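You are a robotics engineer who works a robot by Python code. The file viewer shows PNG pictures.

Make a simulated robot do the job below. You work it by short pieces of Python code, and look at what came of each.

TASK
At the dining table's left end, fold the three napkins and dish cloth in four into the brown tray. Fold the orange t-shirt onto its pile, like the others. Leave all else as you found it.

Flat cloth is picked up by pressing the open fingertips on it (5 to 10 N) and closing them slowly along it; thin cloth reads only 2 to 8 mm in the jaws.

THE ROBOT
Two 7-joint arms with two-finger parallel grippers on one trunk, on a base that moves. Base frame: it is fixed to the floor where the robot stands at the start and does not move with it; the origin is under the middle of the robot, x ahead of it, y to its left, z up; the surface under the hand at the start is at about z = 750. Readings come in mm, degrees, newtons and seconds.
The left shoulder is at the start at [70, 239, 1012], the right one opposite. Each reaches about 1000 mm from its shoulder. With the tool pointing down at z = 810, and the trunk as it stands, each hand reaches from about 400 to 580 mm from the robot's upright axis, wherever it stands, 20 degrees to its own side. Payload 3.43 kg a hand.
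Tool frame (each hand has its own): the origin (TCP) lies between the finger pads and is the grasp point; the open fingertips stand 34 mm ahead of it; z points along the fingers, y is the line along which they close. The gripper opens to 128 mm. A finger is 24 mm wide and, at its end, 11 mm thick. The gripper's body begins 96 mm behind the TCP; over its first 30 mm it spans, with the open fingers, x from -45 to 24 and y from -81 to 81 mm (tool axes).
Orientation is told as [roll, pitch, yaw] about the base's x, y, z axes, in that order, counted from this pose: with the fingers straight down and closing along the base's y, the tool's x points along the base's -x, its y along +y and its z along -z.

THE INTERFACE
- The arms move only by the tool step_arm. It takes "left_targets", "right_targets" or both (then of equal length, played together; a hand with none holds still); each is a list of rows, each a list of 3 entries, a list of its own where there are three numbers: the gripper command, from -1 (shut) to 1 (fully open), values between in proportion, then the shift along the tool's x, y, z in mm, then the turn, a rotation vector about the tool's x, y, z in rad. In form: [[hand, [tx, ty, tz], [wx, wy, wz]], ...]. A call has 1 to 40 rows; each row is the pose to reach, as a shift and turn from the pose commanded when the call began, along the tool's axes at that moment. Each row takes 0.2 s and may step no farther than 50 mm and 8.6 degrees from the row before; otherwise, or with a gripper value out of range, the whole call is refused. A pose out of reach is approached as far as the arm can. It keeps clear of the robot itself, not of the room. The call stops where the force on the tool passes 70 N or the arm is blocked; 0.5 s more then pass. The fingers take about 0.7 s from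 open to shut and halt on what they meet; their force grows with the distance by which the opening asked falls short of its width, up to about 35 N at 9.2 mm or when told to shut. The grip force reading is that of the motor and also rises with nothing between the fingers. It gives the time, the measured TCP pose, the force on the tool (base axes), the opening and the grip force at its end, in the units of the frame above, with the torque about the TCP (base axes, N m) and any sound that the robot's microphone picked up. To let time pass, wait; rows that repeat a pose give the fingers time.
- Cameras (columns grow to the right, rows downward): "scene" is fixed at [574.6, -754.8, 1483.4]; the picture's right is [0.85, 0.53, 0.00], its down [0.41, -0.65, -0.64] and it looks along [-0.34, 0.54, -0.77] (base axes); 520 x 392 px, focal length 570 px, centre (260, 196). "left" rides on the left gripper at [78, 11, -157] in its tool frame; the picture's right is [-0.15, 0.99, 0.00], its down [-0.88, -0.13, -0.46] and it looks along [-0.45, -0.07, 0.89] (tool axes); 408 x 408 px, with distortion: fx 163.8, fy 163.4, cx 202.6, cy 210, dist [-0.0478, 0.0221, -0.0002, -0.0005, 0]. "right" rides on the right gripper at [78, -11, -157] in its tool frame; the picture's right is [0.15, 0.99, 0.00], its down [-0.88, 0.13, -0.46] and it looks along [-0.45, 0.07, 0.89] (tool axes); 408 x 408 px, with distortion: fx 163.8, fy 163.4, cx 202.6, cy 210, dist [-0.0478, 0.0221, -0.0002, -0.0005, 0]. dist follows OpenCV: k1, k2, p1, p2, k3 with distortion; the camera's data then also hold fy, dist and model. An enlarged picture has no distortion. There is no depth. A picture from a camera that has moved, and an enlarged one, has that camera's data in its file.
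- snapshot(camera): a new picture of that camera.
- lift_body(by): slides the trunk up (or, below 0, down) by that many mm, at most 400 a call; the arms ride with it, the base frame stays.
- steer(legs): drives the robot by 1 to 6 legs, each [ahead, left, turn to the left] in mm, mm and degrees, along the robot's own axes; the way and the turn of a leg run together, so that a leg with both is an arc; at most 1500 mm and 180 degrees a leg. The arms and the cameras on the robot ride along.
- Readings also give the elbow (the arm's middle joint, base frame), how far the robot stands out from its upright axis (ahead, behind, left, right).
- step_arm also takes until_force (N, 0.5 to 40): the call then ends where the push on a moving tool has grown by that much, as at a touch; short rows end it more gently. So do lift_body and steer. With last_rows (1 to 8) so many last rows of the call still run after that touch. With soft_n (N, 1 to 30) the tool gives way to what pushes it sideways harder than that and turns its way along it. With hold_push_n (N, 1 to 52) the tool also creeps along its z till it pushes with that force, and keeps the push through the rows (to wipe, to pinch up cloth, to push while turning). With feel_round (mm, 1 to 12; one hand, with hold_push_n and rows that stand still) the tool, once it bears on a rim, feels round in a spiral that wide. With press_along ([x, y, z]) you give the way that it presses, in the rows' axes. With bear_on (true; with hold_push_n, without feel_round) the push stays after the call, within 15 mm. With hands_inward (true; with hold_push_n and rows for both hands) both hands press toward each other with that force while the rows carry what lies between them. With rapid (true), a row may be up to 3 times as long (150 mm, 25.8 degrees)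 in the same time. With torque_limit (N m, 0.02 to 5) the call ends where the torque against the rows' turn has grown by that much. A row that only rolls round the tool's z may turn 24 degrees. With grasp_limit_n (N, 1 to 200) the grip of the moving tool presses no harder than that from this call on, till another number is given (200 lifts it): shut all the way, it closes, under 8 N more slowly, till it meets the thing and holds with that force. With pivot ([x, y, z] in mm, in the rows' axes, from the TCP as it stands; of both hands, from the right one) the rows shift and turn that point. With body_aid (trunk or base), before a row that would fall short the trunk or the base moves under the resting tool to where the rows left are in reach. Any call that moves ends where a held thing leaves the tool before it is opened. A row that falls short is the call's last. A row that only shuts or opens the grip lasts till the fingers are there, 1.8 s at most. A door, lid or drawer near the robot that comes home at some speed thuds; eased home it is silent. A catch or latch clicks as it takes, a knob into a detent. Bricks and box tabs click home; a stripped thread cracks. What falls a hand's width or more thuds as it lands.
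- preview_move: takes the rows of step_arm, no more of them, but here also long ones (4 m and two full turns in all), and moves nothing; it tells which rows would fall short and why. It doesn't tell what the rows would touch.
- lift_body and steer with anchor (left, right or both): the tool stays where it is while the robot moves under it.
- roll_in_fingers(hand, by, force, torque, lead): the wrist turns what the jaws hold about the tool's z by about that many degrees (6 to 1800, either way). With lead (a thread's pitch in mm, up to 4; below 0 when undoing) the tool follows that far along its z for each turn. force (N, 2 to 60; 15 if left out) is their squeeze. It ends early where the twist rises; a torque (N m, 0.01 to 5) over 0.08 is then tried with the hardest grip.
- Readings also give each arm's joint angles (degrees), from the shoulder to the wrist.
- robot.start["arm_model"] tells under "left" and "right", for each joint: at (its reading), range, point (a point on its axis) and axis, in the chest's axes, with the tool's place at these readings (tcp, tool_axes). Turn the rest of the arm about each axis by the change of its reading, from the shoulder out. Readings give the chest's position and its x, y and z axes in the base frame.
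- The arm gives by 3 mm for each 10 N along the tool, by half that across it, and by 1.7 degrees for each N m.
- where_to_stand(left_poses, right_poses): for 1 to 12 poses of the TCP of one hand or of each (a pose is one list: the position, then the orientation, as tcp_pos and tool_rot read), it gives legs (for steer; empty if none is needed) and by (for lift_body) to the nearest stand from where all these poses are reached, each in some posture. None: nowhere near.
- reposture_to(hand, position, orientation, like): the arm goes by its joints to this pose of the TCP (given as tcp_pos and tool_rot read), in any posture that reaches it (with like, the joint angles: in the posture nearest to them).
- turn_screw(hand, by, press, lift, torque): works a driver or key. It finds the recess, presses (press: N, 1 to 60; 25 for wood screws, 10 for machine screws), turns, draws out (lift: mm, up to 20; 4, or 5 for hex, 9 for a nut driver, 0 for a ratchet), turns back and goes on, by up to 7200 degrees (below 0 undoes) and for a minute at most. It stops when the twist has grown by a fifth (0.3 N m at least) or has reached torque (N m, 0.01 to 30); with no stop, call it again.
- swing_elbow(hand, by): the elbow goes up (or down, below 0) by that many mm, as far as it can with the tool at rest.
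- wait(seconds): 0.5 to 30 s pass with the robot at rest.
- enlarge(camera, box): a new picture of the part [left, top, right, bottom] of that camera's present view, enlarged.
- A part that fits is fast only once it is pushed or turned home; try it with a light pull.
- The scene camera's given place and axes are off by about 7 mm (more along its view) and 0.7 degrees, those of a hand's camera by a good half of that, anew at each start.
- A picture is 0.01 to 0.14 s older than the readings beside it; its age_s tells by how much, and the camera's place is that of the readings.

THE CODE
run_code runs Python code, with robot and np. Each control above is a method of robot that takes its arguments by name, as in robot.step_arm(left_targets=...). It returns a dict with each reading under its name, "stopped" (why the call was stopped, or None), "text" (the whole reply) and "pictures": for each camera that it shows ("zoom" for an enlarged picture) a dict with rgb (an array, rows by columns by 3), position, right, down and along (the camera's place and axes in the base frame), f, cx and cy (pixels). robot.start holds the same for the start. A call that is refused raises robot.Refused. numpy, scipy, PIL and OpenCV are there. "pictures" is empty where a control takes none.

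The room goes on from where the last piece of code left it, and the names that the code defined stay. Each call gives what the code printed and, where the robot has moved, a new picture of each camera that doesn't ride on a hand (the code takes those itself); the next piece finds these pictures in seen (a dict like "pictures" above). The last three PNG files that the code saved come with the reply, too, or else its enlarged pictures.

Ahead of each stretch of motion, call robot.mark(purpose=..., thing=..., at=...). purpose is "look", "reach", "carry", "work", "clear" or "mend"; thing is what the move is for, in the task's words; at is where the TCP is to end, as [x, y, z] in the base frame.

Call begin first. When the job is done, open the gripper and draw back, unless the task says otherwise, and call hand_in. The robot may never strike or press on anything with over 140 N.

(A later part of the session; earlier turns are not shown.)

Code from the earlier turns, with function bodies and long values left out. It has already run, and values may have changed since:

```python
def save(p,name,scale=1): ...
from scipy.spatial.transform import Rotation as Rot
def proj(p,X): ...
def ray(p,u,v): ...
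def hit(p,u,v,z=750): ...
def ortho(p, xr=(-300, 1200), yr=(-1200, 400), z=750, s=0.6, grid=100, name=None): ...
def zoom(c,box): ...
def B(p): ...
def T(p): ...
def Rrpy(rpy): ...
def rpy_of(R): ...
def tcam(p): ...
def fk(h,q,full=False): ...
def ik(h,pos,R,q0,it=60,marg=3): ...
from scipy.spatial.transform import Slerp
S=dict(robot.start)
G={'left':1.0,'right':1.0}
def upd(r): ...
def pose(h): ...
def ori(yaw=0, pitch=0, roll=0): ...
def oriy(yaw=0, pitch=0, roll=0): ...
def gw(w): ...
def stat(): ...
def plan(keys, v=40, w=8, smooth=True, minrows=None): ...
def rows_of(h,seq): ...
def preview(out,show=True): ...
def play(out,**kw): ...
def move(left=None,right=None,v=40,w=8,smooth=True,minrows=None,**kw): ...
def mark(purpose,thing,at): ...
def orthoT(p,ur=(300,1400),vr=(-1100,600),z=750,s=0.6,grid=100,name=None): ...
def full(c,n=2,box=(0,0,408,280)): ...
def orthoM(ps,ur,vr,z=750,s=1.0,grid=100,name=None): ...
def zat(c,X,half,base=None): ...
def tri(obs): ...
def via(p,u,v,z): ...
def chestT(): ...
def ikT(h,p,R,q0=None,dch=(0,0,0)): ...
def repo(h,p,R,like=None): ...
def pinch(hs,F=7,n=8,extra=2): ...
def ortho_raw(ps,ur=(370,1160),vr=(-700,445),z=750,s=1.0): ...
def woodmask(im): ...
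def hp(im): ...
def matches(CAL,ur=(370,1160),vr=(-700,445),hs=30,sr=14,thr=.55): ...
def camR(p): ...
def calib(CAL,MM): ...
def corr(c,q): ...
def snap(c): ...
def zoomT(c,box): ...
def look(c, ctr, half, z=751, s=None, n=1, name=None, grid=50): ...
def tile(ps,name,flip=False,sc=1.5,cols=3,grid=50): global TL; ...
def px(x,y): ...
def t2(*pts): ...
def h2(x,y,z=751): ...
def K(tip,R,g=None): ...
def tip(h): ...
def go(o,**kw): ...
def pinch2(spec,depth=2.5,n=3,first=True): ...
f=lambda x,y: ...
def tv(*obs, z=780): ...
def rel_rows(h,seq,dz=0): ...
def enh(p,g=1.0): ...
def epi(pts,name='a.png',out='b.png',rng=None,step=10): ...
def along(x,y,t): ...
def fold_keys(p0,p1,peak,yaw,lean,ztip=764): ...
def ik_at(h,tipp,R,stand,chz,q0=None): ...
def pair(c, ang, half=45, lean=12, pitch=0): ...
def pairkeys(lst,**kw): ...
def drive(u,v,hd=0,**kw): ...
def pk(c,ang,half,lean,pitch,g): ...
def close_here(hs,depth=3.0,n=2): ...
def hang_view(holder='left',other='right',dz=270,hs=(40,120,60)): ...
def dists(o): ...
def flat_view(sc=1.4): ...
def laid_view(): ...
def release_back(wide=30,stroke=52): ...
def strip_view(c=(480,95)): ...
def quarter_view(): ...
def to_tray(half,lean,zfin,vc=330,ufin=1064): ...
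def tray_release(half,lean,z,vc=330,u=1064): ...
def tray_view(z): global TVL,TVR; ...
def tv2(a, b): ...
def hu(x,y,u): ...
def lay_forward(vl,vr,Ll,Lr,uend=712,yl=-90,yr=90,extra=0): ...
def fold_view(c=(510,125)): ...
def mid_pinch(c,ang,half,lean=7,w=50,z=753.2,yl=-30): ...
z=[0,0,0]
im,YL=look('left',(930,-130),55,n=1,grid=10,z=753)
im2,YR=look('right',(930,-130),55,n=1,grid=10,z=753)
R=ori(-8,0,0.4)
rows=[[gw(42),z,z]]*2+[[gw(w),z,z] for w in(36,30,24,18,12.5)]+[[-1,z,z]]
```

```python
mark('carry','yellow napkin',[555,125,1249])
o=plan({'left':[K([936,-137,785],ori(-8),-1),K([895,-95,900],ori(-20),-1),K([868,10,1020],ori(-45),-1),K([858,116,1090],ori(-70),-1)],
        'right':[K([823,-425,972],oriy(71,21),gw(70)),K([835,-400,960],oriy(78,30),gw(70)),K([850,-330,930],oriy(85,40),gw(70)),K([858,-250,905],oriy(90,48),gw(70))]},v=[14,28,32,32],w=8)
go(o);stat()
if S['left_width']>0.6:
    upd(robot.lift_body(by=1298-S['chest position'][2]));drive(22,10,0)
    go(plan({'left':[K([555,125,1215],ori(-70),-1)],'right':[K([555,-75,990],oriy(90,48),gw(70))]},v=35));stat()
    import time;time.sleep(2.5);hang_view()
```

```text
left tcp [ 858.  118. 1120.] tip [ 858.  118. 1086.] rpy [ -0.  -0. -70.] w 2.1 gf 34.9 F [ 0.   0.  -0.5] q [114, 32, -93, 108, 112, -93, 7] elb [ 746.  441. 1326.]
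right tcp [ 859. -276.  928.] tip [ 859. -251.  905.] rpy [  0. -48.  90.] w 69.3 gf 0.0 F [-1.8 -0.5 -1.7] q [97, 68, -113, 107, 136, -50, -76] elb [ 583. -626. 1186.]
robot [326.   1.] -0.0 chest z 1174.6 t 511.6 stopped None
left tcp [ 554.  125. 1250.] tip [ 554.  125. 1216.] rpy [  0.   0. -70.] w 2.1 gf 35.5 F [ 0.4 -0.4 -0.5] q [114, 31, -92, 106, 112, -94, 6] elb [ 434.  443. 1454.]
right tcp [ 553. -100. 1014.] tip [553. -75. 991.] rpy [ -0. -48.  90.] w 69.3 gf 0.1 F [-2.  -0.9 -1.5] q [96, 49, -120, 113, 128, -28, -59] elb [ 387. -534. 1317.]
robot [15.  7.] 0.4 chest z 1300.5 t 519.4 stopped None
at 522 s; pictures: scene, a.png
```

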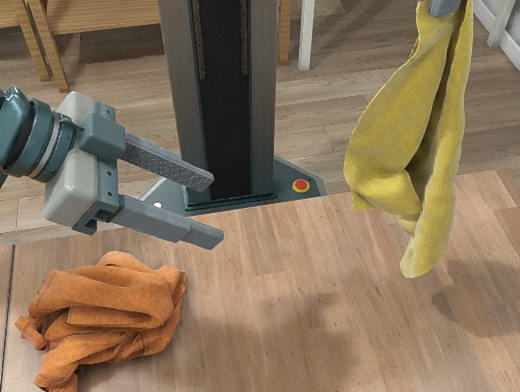

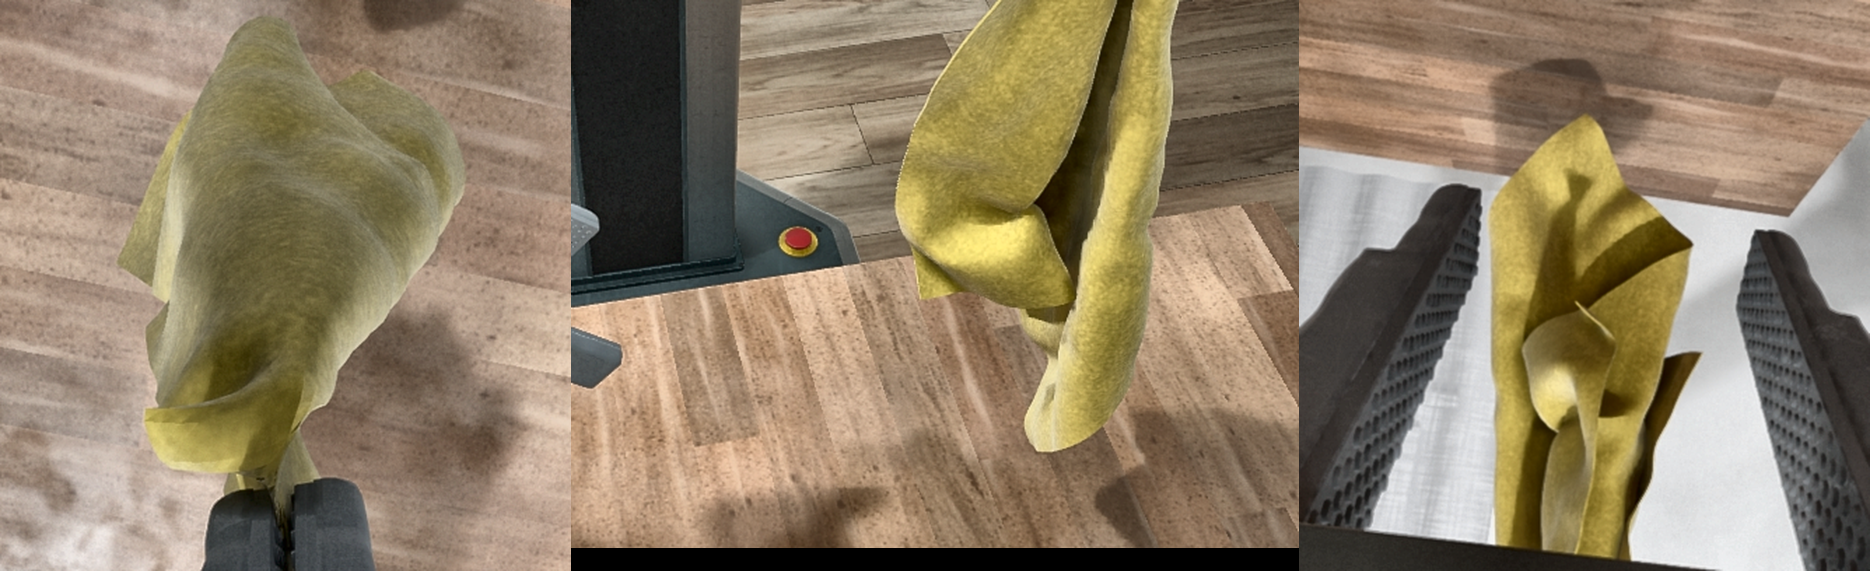

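```python
X,_=t2((920,298),(1577,302));print(X,_)
print(t2((1700,353),(118,264)),t2((1585,115),(1050,450)))
tile([enh(zat('left',X,25)),enh(zat('scene',X+[0,0,25],55)),enh(zat('right',X+[0,0,15],34))],'a.png',sc=1.45)
```

```text
[559.4  88.4 964.1] [0.7, 0.7]
(array([491.3, 125.6, 972.7]), [0.3, 0.3]) (array([571.4, 184. , 814.6]), [1.5, 1.5])
Traceback (most recent call last):
  File "code154", line 3, in <module>
    tile([enh(zat('left',X,25)),enh(zat('scene',X+[0,0,25],55)),enh(zat('right',X+[0,0,15],34))],'a.png',sc=1.45)
    ~~~~^^^^^^^^^^^^^^^^^^^^^^^^^^^^^^^^^^^^^^^^^^^^^^^^^^^^^^^^^^^^^^^^^^^^^^^^^^^^^^^^^^^^^^^^^^^^^^^^^^^^^^^^^
  File "code22", line 10, in tile
    assert o.width<1900
           ^^^^^^^^^^^^
AssertionError
at 522 s; pictures: 1024_zoom.png, 1026_zoom.png, 1028_zoom.png
```

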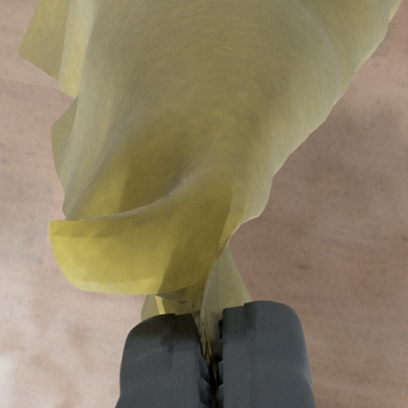

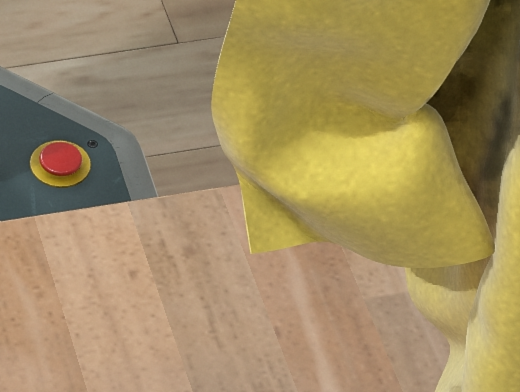

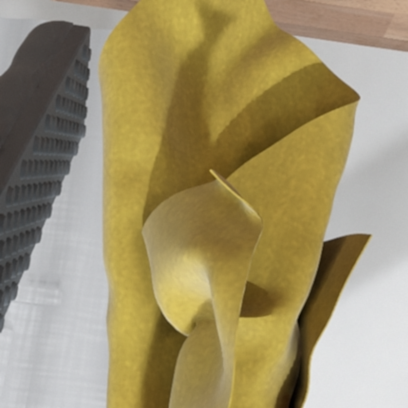

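```python
XB=np.array([491.3,125.6,972.7])
tile([enh(zat('left',XB+[15,0,40],26)),enh(zat('right',XB+[15,0,30],34)),enh(zat('scene',tip('left')-[0,0,70],60))],'a.png',sc=1.4)
```

```text
at 522 s; pictures: a.png
```

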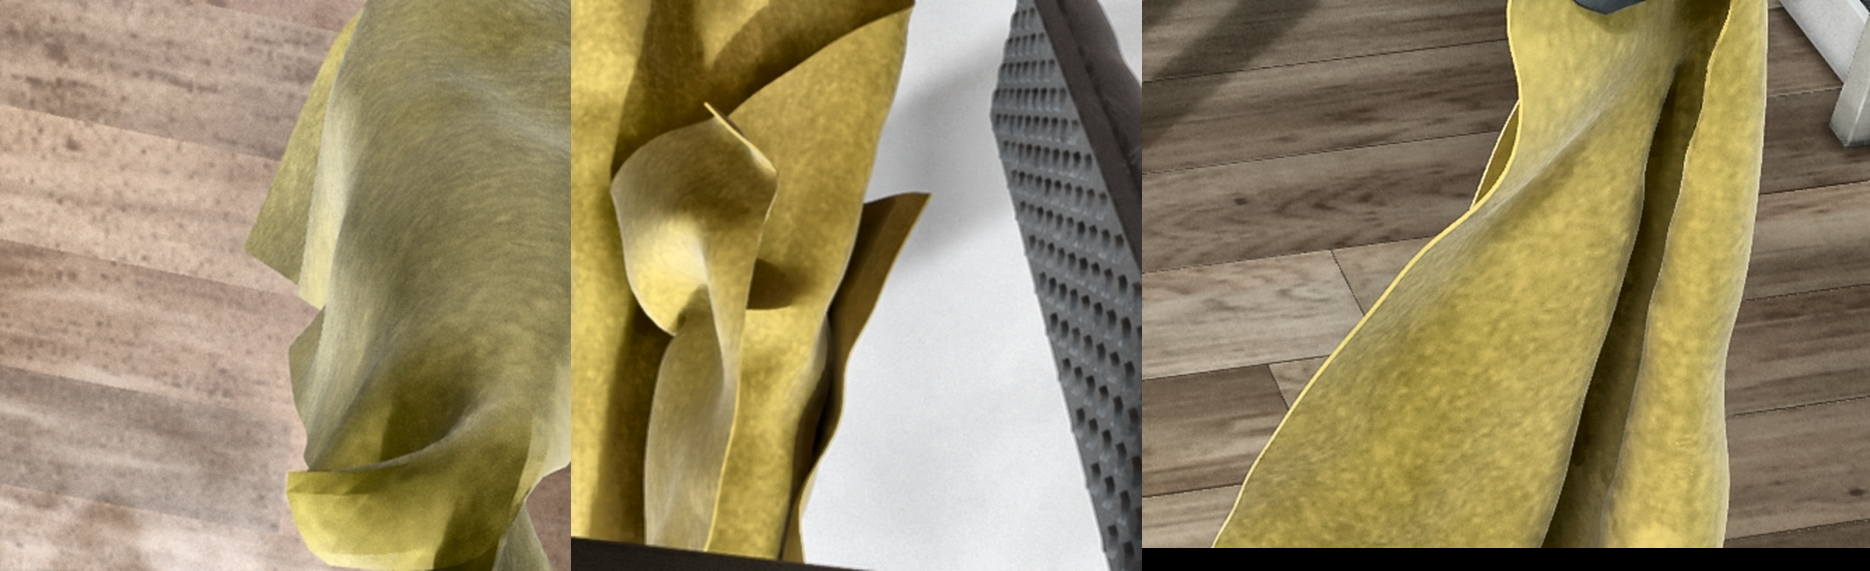

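```python
print(t2((245,250),(930,193)))
epi([(280,170),(322,65),(295,280),(305,295)],rng=(330,520),step=10)
from PIL import Image
im=Image.open('b.png').crop((0,0,1142,571)).resize((1713,856));im.save('b.png')
```

```text
(array([490.6, 125.3, 972.1]), [0.8, 0.8])
at 522 s; pictures: b.png
```

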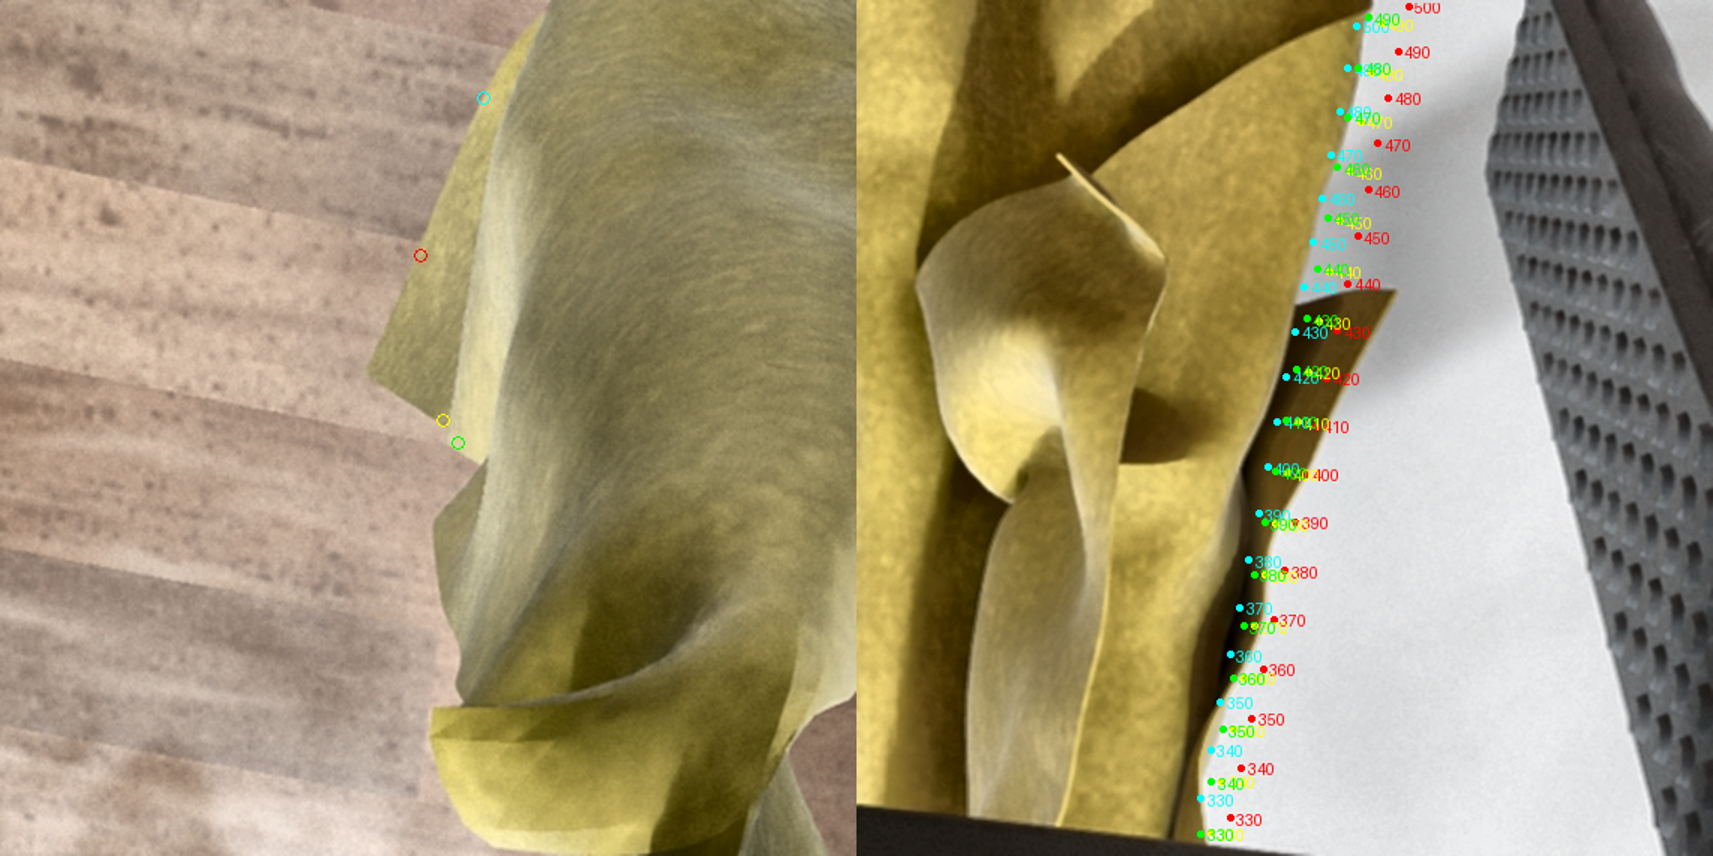

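```python
def at(x,y,t):
    p,uv=px(x,y);return (p['position']+t*ray(p,*uv)).round(1)
print('lower',at(280,170,438),at(322,65,436),'upper',at(295,280,403),'fold',at(305,295,490),at(305,295,460))
print('fold silhouette in right cam at v=125,140:',[ (lambda p,uv:(p['position']+ray(p,*uv)*((vv-p['position'][1])/ray(p,*uv)[1])).round())(*px(x,y)) for (x,y) in[(862,200),(840,280),(885,110)] for vv in(125,145)])
```

```text
lower [496.6 144.3 970.2] [502.3 168.3 969.1] upper [ 506.6  127.9 1007.6] fold [503.3 108.4 922.8] [505.3 114.3 952.2]
fold silhouette in right cam at v=125,140: [array([510., 125., 977.]), array([507., 145., 973.]), array([ 514.,  125., 1001.]), array([511., 145., 999.]), array([506., 125., 949.]), array([503., 145., 943.])]
at 522 s; pictures: none, as the robot has not moved
```

```python
def unit(a): a=np.array(a,float);return a/np.linalg.norm(a)
def flapframe(e1,up,dip=10):
    e1=unit(e1);e2=unit(np.array(up)-np.dot(up,e1)*e1);n=np.cross(e1,e2)
    zt=np.cos(np.radians(dip))*e1-np.sin(np.radians(dip))*e2;xt=-(np.cos(np.radians(dip))*e2+np.sin(np.radians(dip))*e1)
    return e1,e2,n,np.stack([xt,np.cross(zt,xt),zt],1)
CB=np.array([490.8,125.4,972.3]);e1,e2,n,RB=flapframe([11.7,43,-3],[16,2.6,35.5],dip=10)
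print(e1,e2,n,np.degrees(Rot.from_matrix(oriy(75,76).T@RB).as_rotvec()))
pre=CB-25*e1+18*e2-8*n
mark('reach','yellow napkin',pre-34*RB[:,2])
o=plan({'right':[K([490,5,1003],Slerp([0,1],Rot.from_matrix([oriy(90,48),RB]))(.75).as_matrix(),gw(36)),K(pre,RB,gw(26))]},v=[28,22],w=7)
go(o);stat()
tile([enh(zat('left',CB+[10,-10,20],26)),enh(zat('right',CB+[0,10,15],45)),enh(zat('scene',CB+[0,0,20],70))],'a.png',sc=1.4)
```

```text
[ 0.26195481  0.96273992 -0.0671679 ] [ 0.38340102 -0.03994509  0.92271775] [ 0.88565418 -0.2674626  -0.37957927] [-3.69946075 -0.18985287 22.06882209]
left tcp [ 554.  126. 1249.] tip [ 554.  126. 1215.] rpy [  0.  -0. -70.] w 2.1 gf 35.2 F [ 0.4  0.3 -0.4] q [114, 31, -92, 106, 112, -94, 6] elb [ 434.  443. 1452.]
right tcp [ 479.   71. 1001.] tip [485. 103. 993.] rpy [ 59. -64.  17.] w 25.2 gf 0.1 F [-2.1 -1.6 -1.3] q [69, 39, -108, 123, 140, 12, -56] elb [ 410. -475. 1162.]
robot [15.  7.] 0.4 chest z 1297.1 t 524.5 stopped None
at 525 s; pictures: scene, a.png
```

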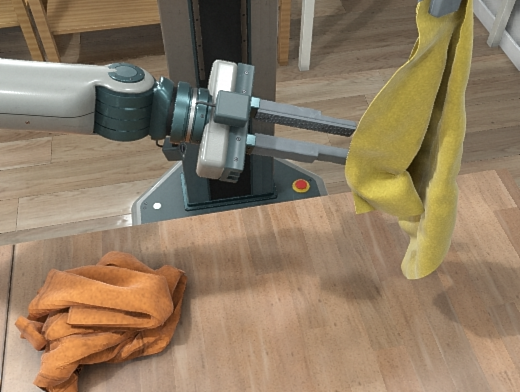

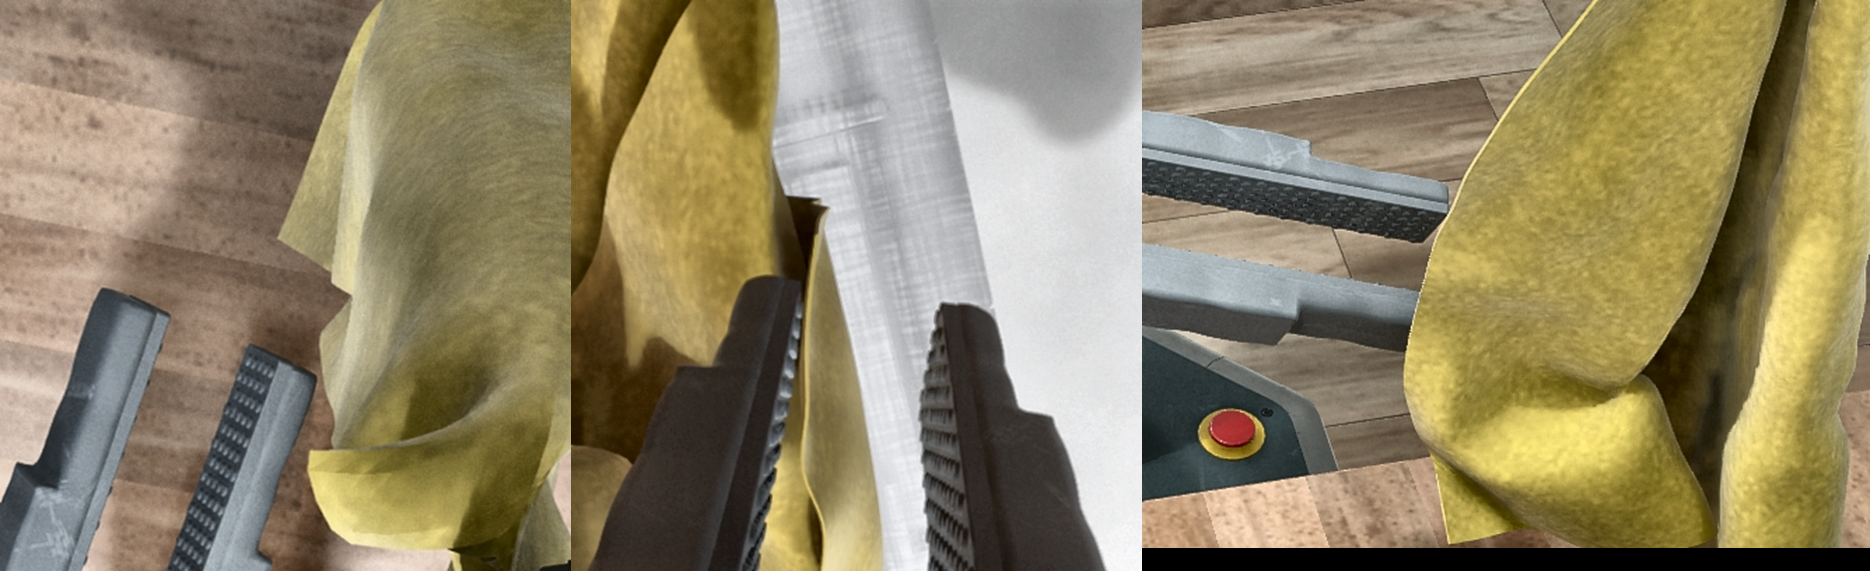

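```python
C2,_=t2((279,238),(828,207));p,Rr=pose('right');tp=tip('right');print(C2,_,(Rr.T@(C2-tp)).round(1))
def intool(x,y,zt,h='right'):
    q,uv=px(x,y);d=ray(q,*uv);p,Rr=pose(h);o=Rr.T@(q['position']-tip(h));dd=Rr.T@d
    return (o+dd*(zt-o[2])/dd[2]).round(1)
for q in[(815,235),(806,280),(803,330),(803,420)]: print(q,intool(*q,27))
print('finger',intool(800,282,0),intool(945,305,0))
print('fold',[intool(*q,zz) for q in[(800,255),(785,200)] for zz in(20,40)])
```

```text
[492.1 123.7 967.3] [1.9, 1.9] [ 17.4 -10.5  26.9]
(815, 235) [ 11.6 -10.6  27. ]
(806, 280) [  1.3 -11.3  27. ]
(803, 330) [-10.4 -10.5  27. ]
(803, 420) [-32.8  -7.7  27. ]
finger [ 10.5 -11.7   0. ] [10.4 16.4  0. ]
fold [array([  9.1, -13. ,  20. ]), array([  2.3, -13.7,  40. ]), array([ 20.1, -17.4,  20. ]), array([ 14.4, -18.5,  40. ])]
at 525 s; pictures: none, as the robot has not moved
```

```python
mark('reach','yellow napkin',tp+Rr@[5,3,49]-34*Rr[:,2])
ks=[K(tp+Rr@[4,-3.5,15],Rr,gw(26)),K(tp+Rr@[5,-3.5,34],Rr,gw(26)),K(tp+Rr@[5,3,49],Rr,gw(24)),K(tp+Rr@[5,3,49],Rr,-1)]
go(plan({'right':ks},v=[10,10,9,9],minrows=[1,1,2,1]));stat()
tile([enh(zat('left',CB+[10,-10,20],26)),enh(zat('right',tip('right'),45)),enh(zat('scene',CB+[0,0,20],70))],'a.png',sc=1.4)
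```

```text
left tcp [ 554.  126. 1249.] tip [ 554.  126. 1215.] rpy [  0.  -0. -70.] w 2.1 gf 35.5 F [ 0.2  0.1 -0.5] q [114, 31, -92, 106, 112, -94, 6] elb [ 434.  443. 1452.]
right tcp [484. 117. 986.] tip [490. 150. 978.] rpy [ 59. -64.  17.] w 1.8 gf 35.3 F [-2.4 -2.  -2.4] q [69, 32, -109, 119, 140, 16, -55] elb [ 436. -428. 1152.]
robot [15.  7.] 0.4 chest z 1297.1 t 527.3 stopped None
at 528 s; pictures: scene, a.png
```

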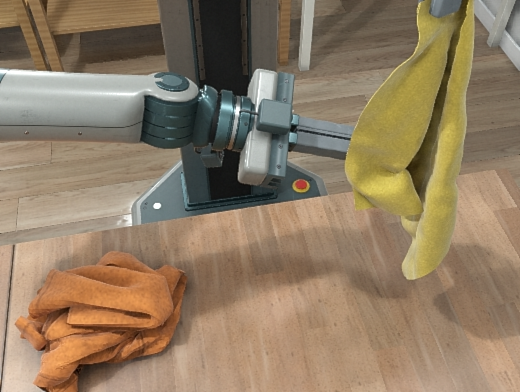

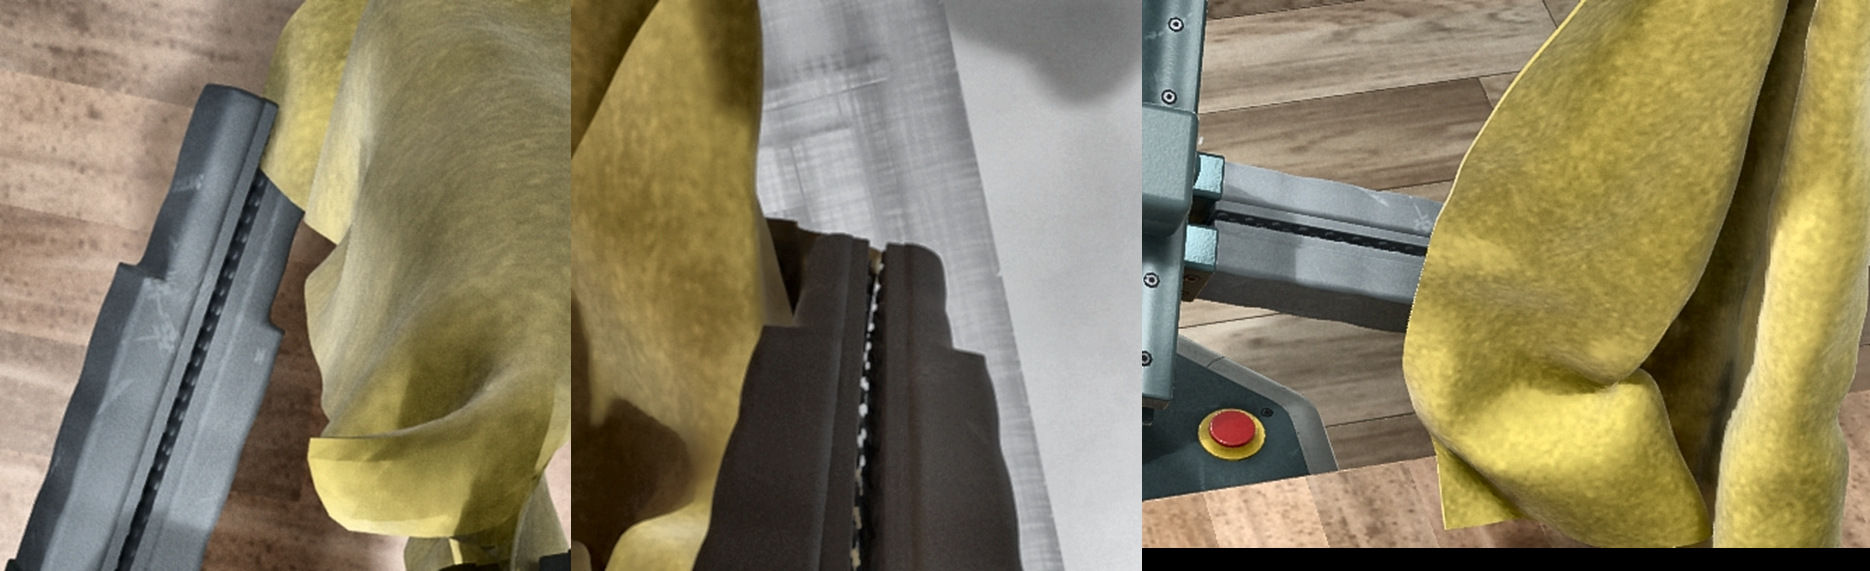

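```python
mark('work','yellow napkin',[460,225,1114])
o=plan({'left':[K([545,140,1205],ori(-40),-1),K([505,195,1140],ori(25),-1),K([460,225,1080],ori(75),-1)],
        'right':[K([476,90,1000],oriy(80,66),-1),K([465,5,1045],oriy(88,35),-1),K([460,-35,1085],ori(90),-1)]},v=25,w=7)
dists(o);go(o);stat();time.sleep(1.5);flat_view()
```

```text
[241, 236, 231, 226, 222, 218, 215, 211, 209, 208, 208, 209, 211, 213, 216, 220, 224, 230, 235, 241, 247, 254, 260]
NOT MOVED: right hand would fall short: row 14, 15, 16, 17, 18, 19, 20, 21, 22, 23 (row 14: joint 3, 5 at its end (1 is at the shoulder); short by 5.0 mm and 2.0 degrees; another posture of the arm reaches the last pose; with body_aid the robot looks for a place from which the rows are in reach)
Traceback (most recent call last):
  File "code161", line 4, in <module>
    dists(o);go(o);stat();time.sleep(1.5);flat_view()
             ~~^^^
  File "code42", line 5, in go
    print('NOT MOVED:',r['text'][:600]);raise RuntimeError('out of reach')
                                        ^^^^^^^^^^^^^^^^^^^^^^^^^^^^^^^^^^
RuntimeError: out of reach
at 528 s; pictures: scene
```

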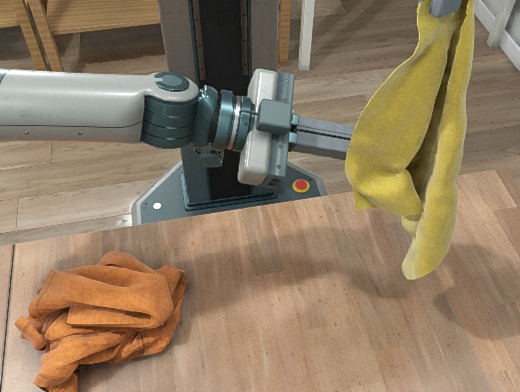

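```python
def mid(Ra,Rb,f): return Slerp([0,1],Rot.from_matrix([Ra,Rb]))(f).as_matrix()
Lk=[K([548,138,1207],ori(-45),-1),K([535,165,1180],ori(-10),-1),K([500,200,1130],ori(35),-1),K([460,225,1080],ori(75),-1)]
cands={
'a':[K([484,85,995],mid(RB,oriy(90,48),.3),-1),K([500,10,1010],mid(RB,oriy(90,48),1),-1),K([480,-25,1045],oriy(90,24),-1),K([460,-35,1085],ori(90),-1)],
'b':[K([484,90,995],oriy(88,66),-1),K([485,20,1010],oriy(100,48),-1),K([475,-20,1045],oriy(98,24),-1),K([460,-35,1085],ori(90),-1)],
'c':[K([484,90,990],oriy(80,60),-1),K([485,20,1000],oriy(85,40),-1),K([475,-20,1040],oriy(90,20),-1),K([460,-35,1085],ori(90),-1)],
}
for k,c in cands.items():
    o=plan({'left':Lk,'right':c},v=25,w=7);print(k,preview(o,show=False)['text'][:330]);dists(o)
```

```text
a every row is in reach
[241, 235, 231, 228, 227, 227, 228, 231, 233, 233, 234, 235, 237, 239, 240, 241, 243, 245, 248, 252, 256, 260]
b every row is in reach
[242, 238, 233, 230, 227, 225, 225, 226, 228, 229, 229, 230, 231, 233, 234, 236, 237, 239, 241, 245, 249, 254, 260]
c right hand would fall short: row 11, 12, 13, 14, 15, 16, 17, 18, 19, 20, 21, 22, 23 (row 11: joint 3, 5 at its end (1 is at the shoulder); short by 9.0 mm and 3.0 degrees; another posture of the arm reaches the last pose; with body_aid the robot looks for a place from which the rows are in reach)
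[243, 240, 236, 233, 231, 231, 231, 233, 235, 236, 236, 236, 236, 237, 237, 238, 239, 240, 243, 246, 250, 254, 260]
at 528 s; pictures: scene
```

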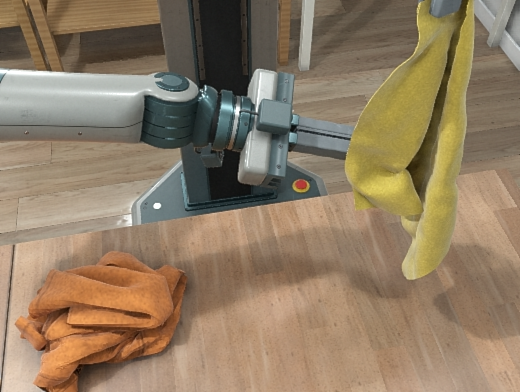

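```python
mark('work','yellow napkin',[460,225,1114])
go(plan({'left':Lk,'right':cands['a']},v=25,w=7));stat();time.sleep(1.5);flat_view()
```

```text
left tcp [ 460.  225. 1114.] tip [ 459.  225. 1080.] rpy [ 0.  0. 75.] w 2.1 gf 35.0 F [ 0.1  0.6 -0.2] q [120, 46, -117, 132, 102, -73, 154] elb [ 365.  537. 1443.]
right tcp [ 459.  -35. 1118.] tip [ 459.  -35. 1084.] rpy [ 0.  0. 90.] w 1.8 gf 35.2 F [-1.5 -1.   0.1] q [138, 8, -135, 124, 124, -41, -9] elb [ 390. -264. 1597.]
robot [15.  7.] 0.4 chest z 1296.7 t 534.1 stopped None
at 536 s; pictures: scene, a.png
```

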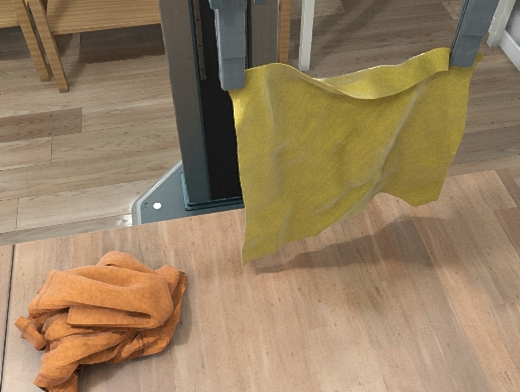

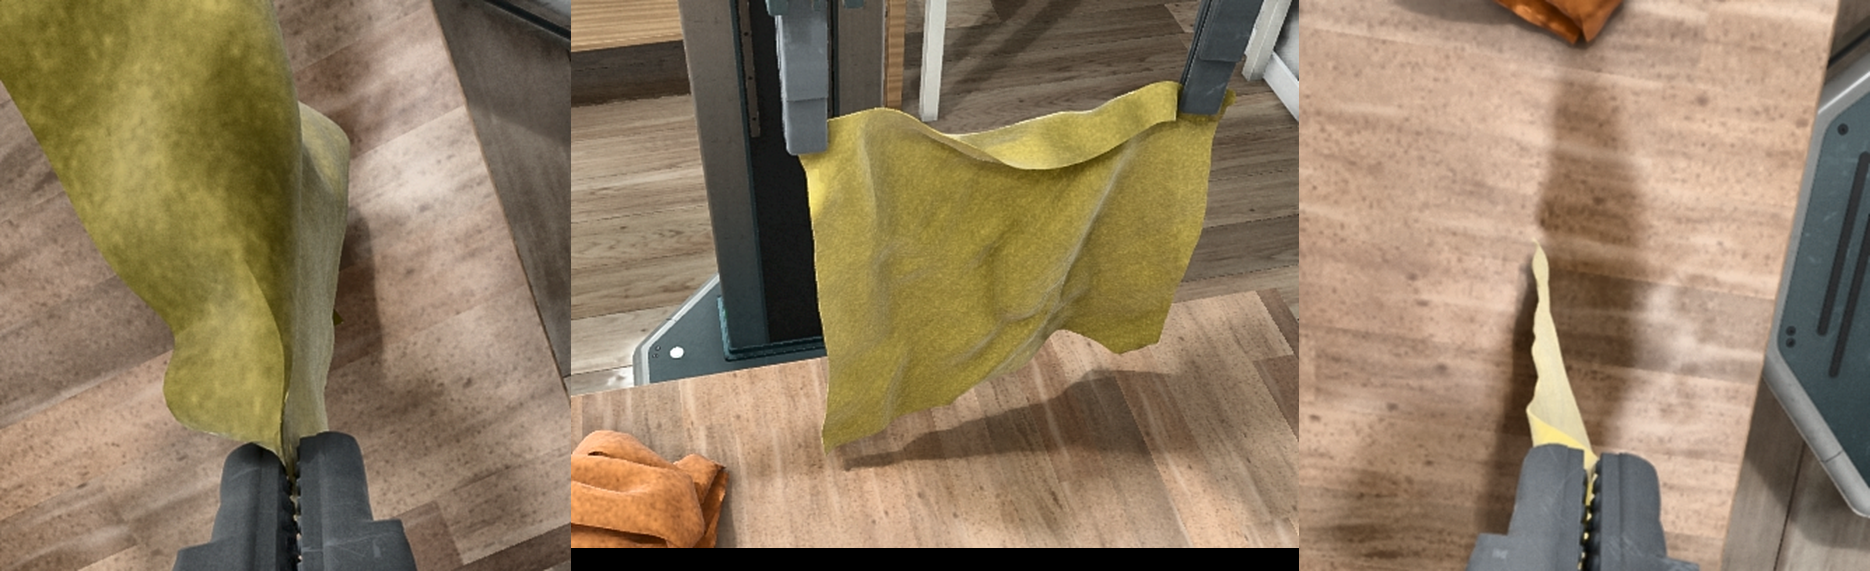

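```python
print(t2((826,452),(1537,242)))
print(hu(1120,353,470),hu(1158,343,460),t2((342,322),(1158,343)),t2((342,322),(1120,353)))
tile([enh(zat('left',[450,230,800],22)),enh(zat('scene',[455,200,830],50)),enh(zat('scene',tip('left')+[0,-15,0],35))],'b.png',sc=1.25)
```

```text
(array([484.8, -30.9, 772.1]), [0.3, 0.3])
[470.  223.3 832.1] [460.  262.8 824.9] (array([450.9, 262.2, 814.3]), [6.2, 6.2]) (array([446.2, 250.4, 797.5]), [10.0, 10.0])
at 536 s; pictures: b.png
```

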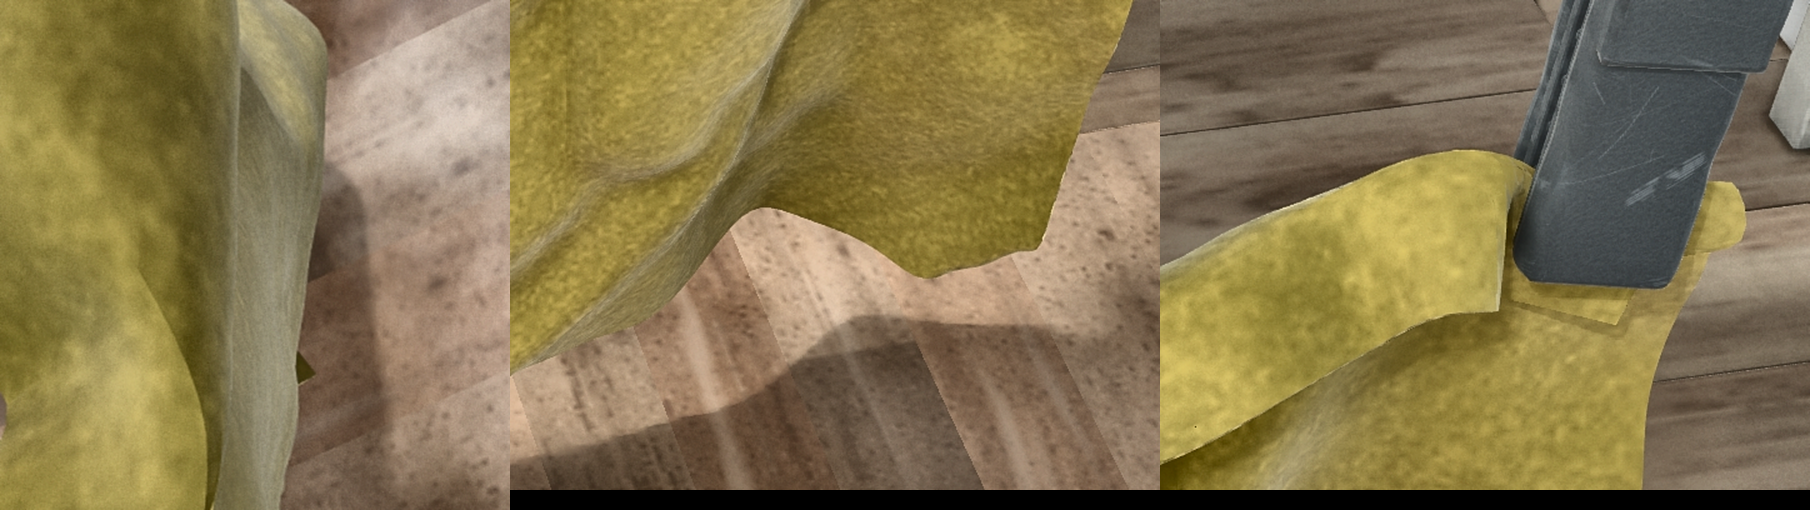

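```python
mark('work','yellow napkin',[712,-52,804])
o=lay_forward(236,-52,278,312,uend=714,yl=72)
dists(o);go(o);stat();laid_view()
```

```text
[271, 280, 287, 290, 290, 290, 290, 290, 290, 290, 290, 290, 290, 290, 290, 290, 290, 290, 290, 290, 290, 290, 290, 290, 290, 290, 290, 290, 290, 290, 290, 290, 290]
left tcp [682. 237. 805.] tip [682. 237. 771.] rpy [-0. -0. 72.] w 2.1 gf 35.4 F [-0.3 -0.8 -0.2] q [82, 29, -118, 76, 90, -57, 122] elb [ 467.  429. 1227.]
right tcp [713. -52. 804.] tip [713. -51. 770.] rpy [ 0. -0. 90.] w 1.8 gf 34.7 F [-1.1 -0.1  0.2] q [83, 7, -124, 60, 102, -56, -38] elb [ 507. -255. 1226.]
robot [15.  7.] 0.4 chest z 1296.6 t 542.8 stopped None
at 543 s; pictures: scene, a.png
```

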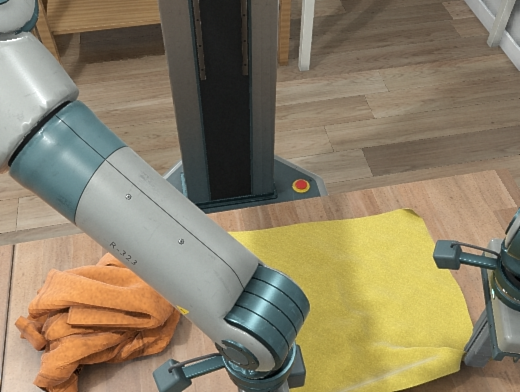

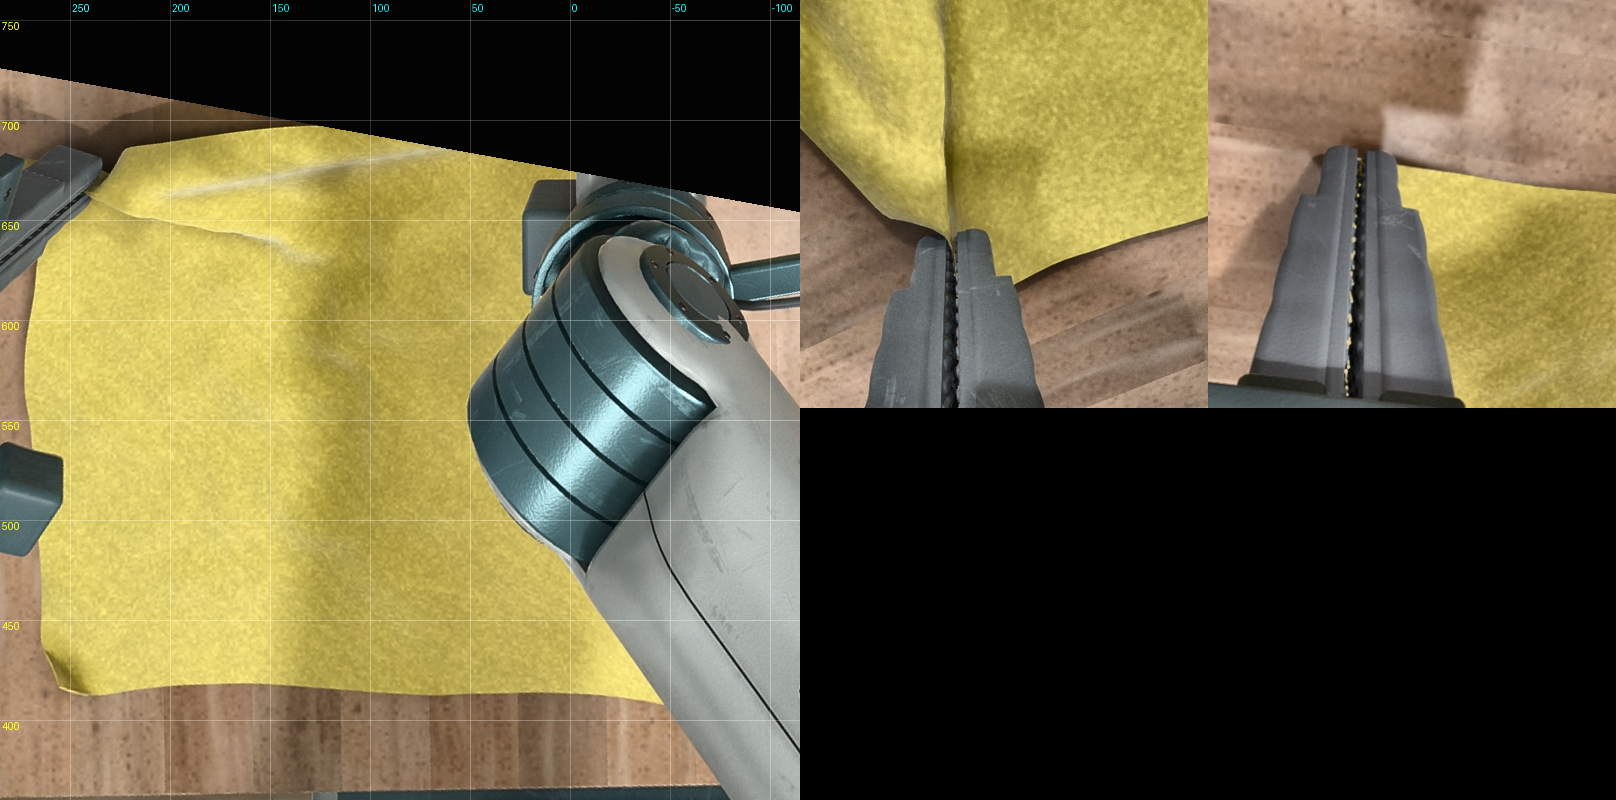

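```python
tile([enh(zat('left',[420,250,755],16)),enh(zat('scene',[420,250,755],25)),enh(zat('right',[405,-55,755],30))],'a.png',sc=1.4)
```

```text
at 543 s; pictures: a.png
```

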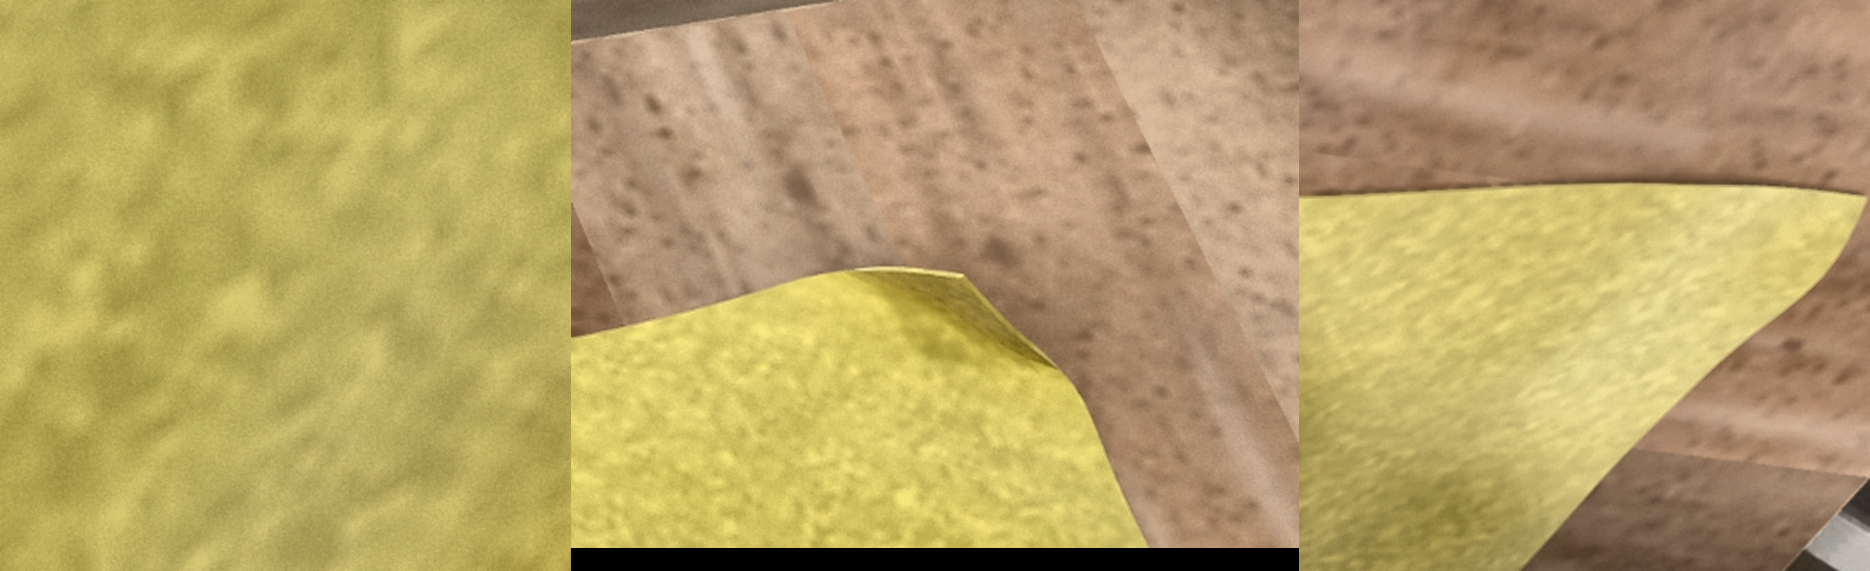

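```python
NR=h2(1866,196,752);print(NR,h2(1800,297,752),h2(1630,452,752),h2(1300,197,752),h2(800,283,752),h2(1085,400,752))
tl,tr=tip('left'),tip('right')
pl_=(412+52+4,239);pr_=(NR[0]+22+5,NR[1]+6);print(pl_,pr_)
o=plan({'left':fold_keys(tl[:2],pl_,865,72,26),'right':fold_keys(tr[:2],pr_,880,90,26)},v=[14,20,22,22,18,10]);dists(o);print(preview(o,show=False)['text'][:200])
```

```text
[408.8 -69.9 752. ] [405.5 -52.  752. ] [411.3 -20.  752. ] [494.2 -55.9 752. ] [414.4 231.  752. ] [442.4 264.5 752. ]
(468, 239) (np.float64(435.8), np.float64(-63.900000000000006))
[291, 291, 291, 292, 292, 292, 293, 293, 294, 295, 296, 297, 298, 299, 300, 301, 301, 302, 303, 303, 304, 304, 304, 305]
every row is in reach
at 543 s; pictures: scene
```

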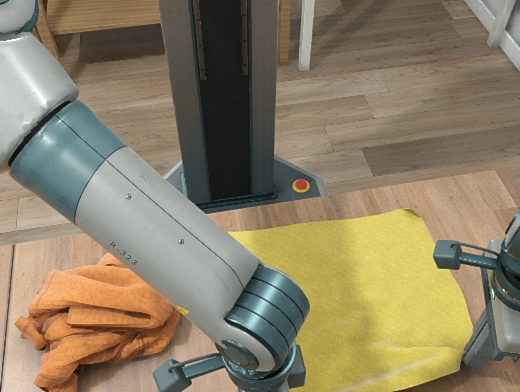

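```python
mark('work','yellow napkin',[436,-57,795])
o=plan({'left':fold_keys(tl[:2],(466,236),865,72,26),'right':fold_keys(tr[:2],(435,-57),880,90,26)},v=[14,20,22,22,18,10]);go(o);stat();fold_view((500,100))
```

```text
left tcp [451. 236. 794.] tip [466. 236. 764.] rpy [-25.  -8.  74.] w 2.1 gf 34.4 F [ 0.1 -0.2  0.1] q [42, 51, -90, 130, 16, -80, 159] elb [ 280.  559. 1075.]
right tcp [420. -57. 795.] tip [435. -57. 765.] rpy [-26.  -0.  90.] w 1.8 gf 34.8 F [-0.9 -1.1  0.9] q [72, 16, -129, 127, 26, -86, 40] elb [ 475. -323. 1146.]
robot [15.  7.] 0.4 chest z 1296.6 t 548.3 stopped None
at 548 s; pictures: scene, a.png
```

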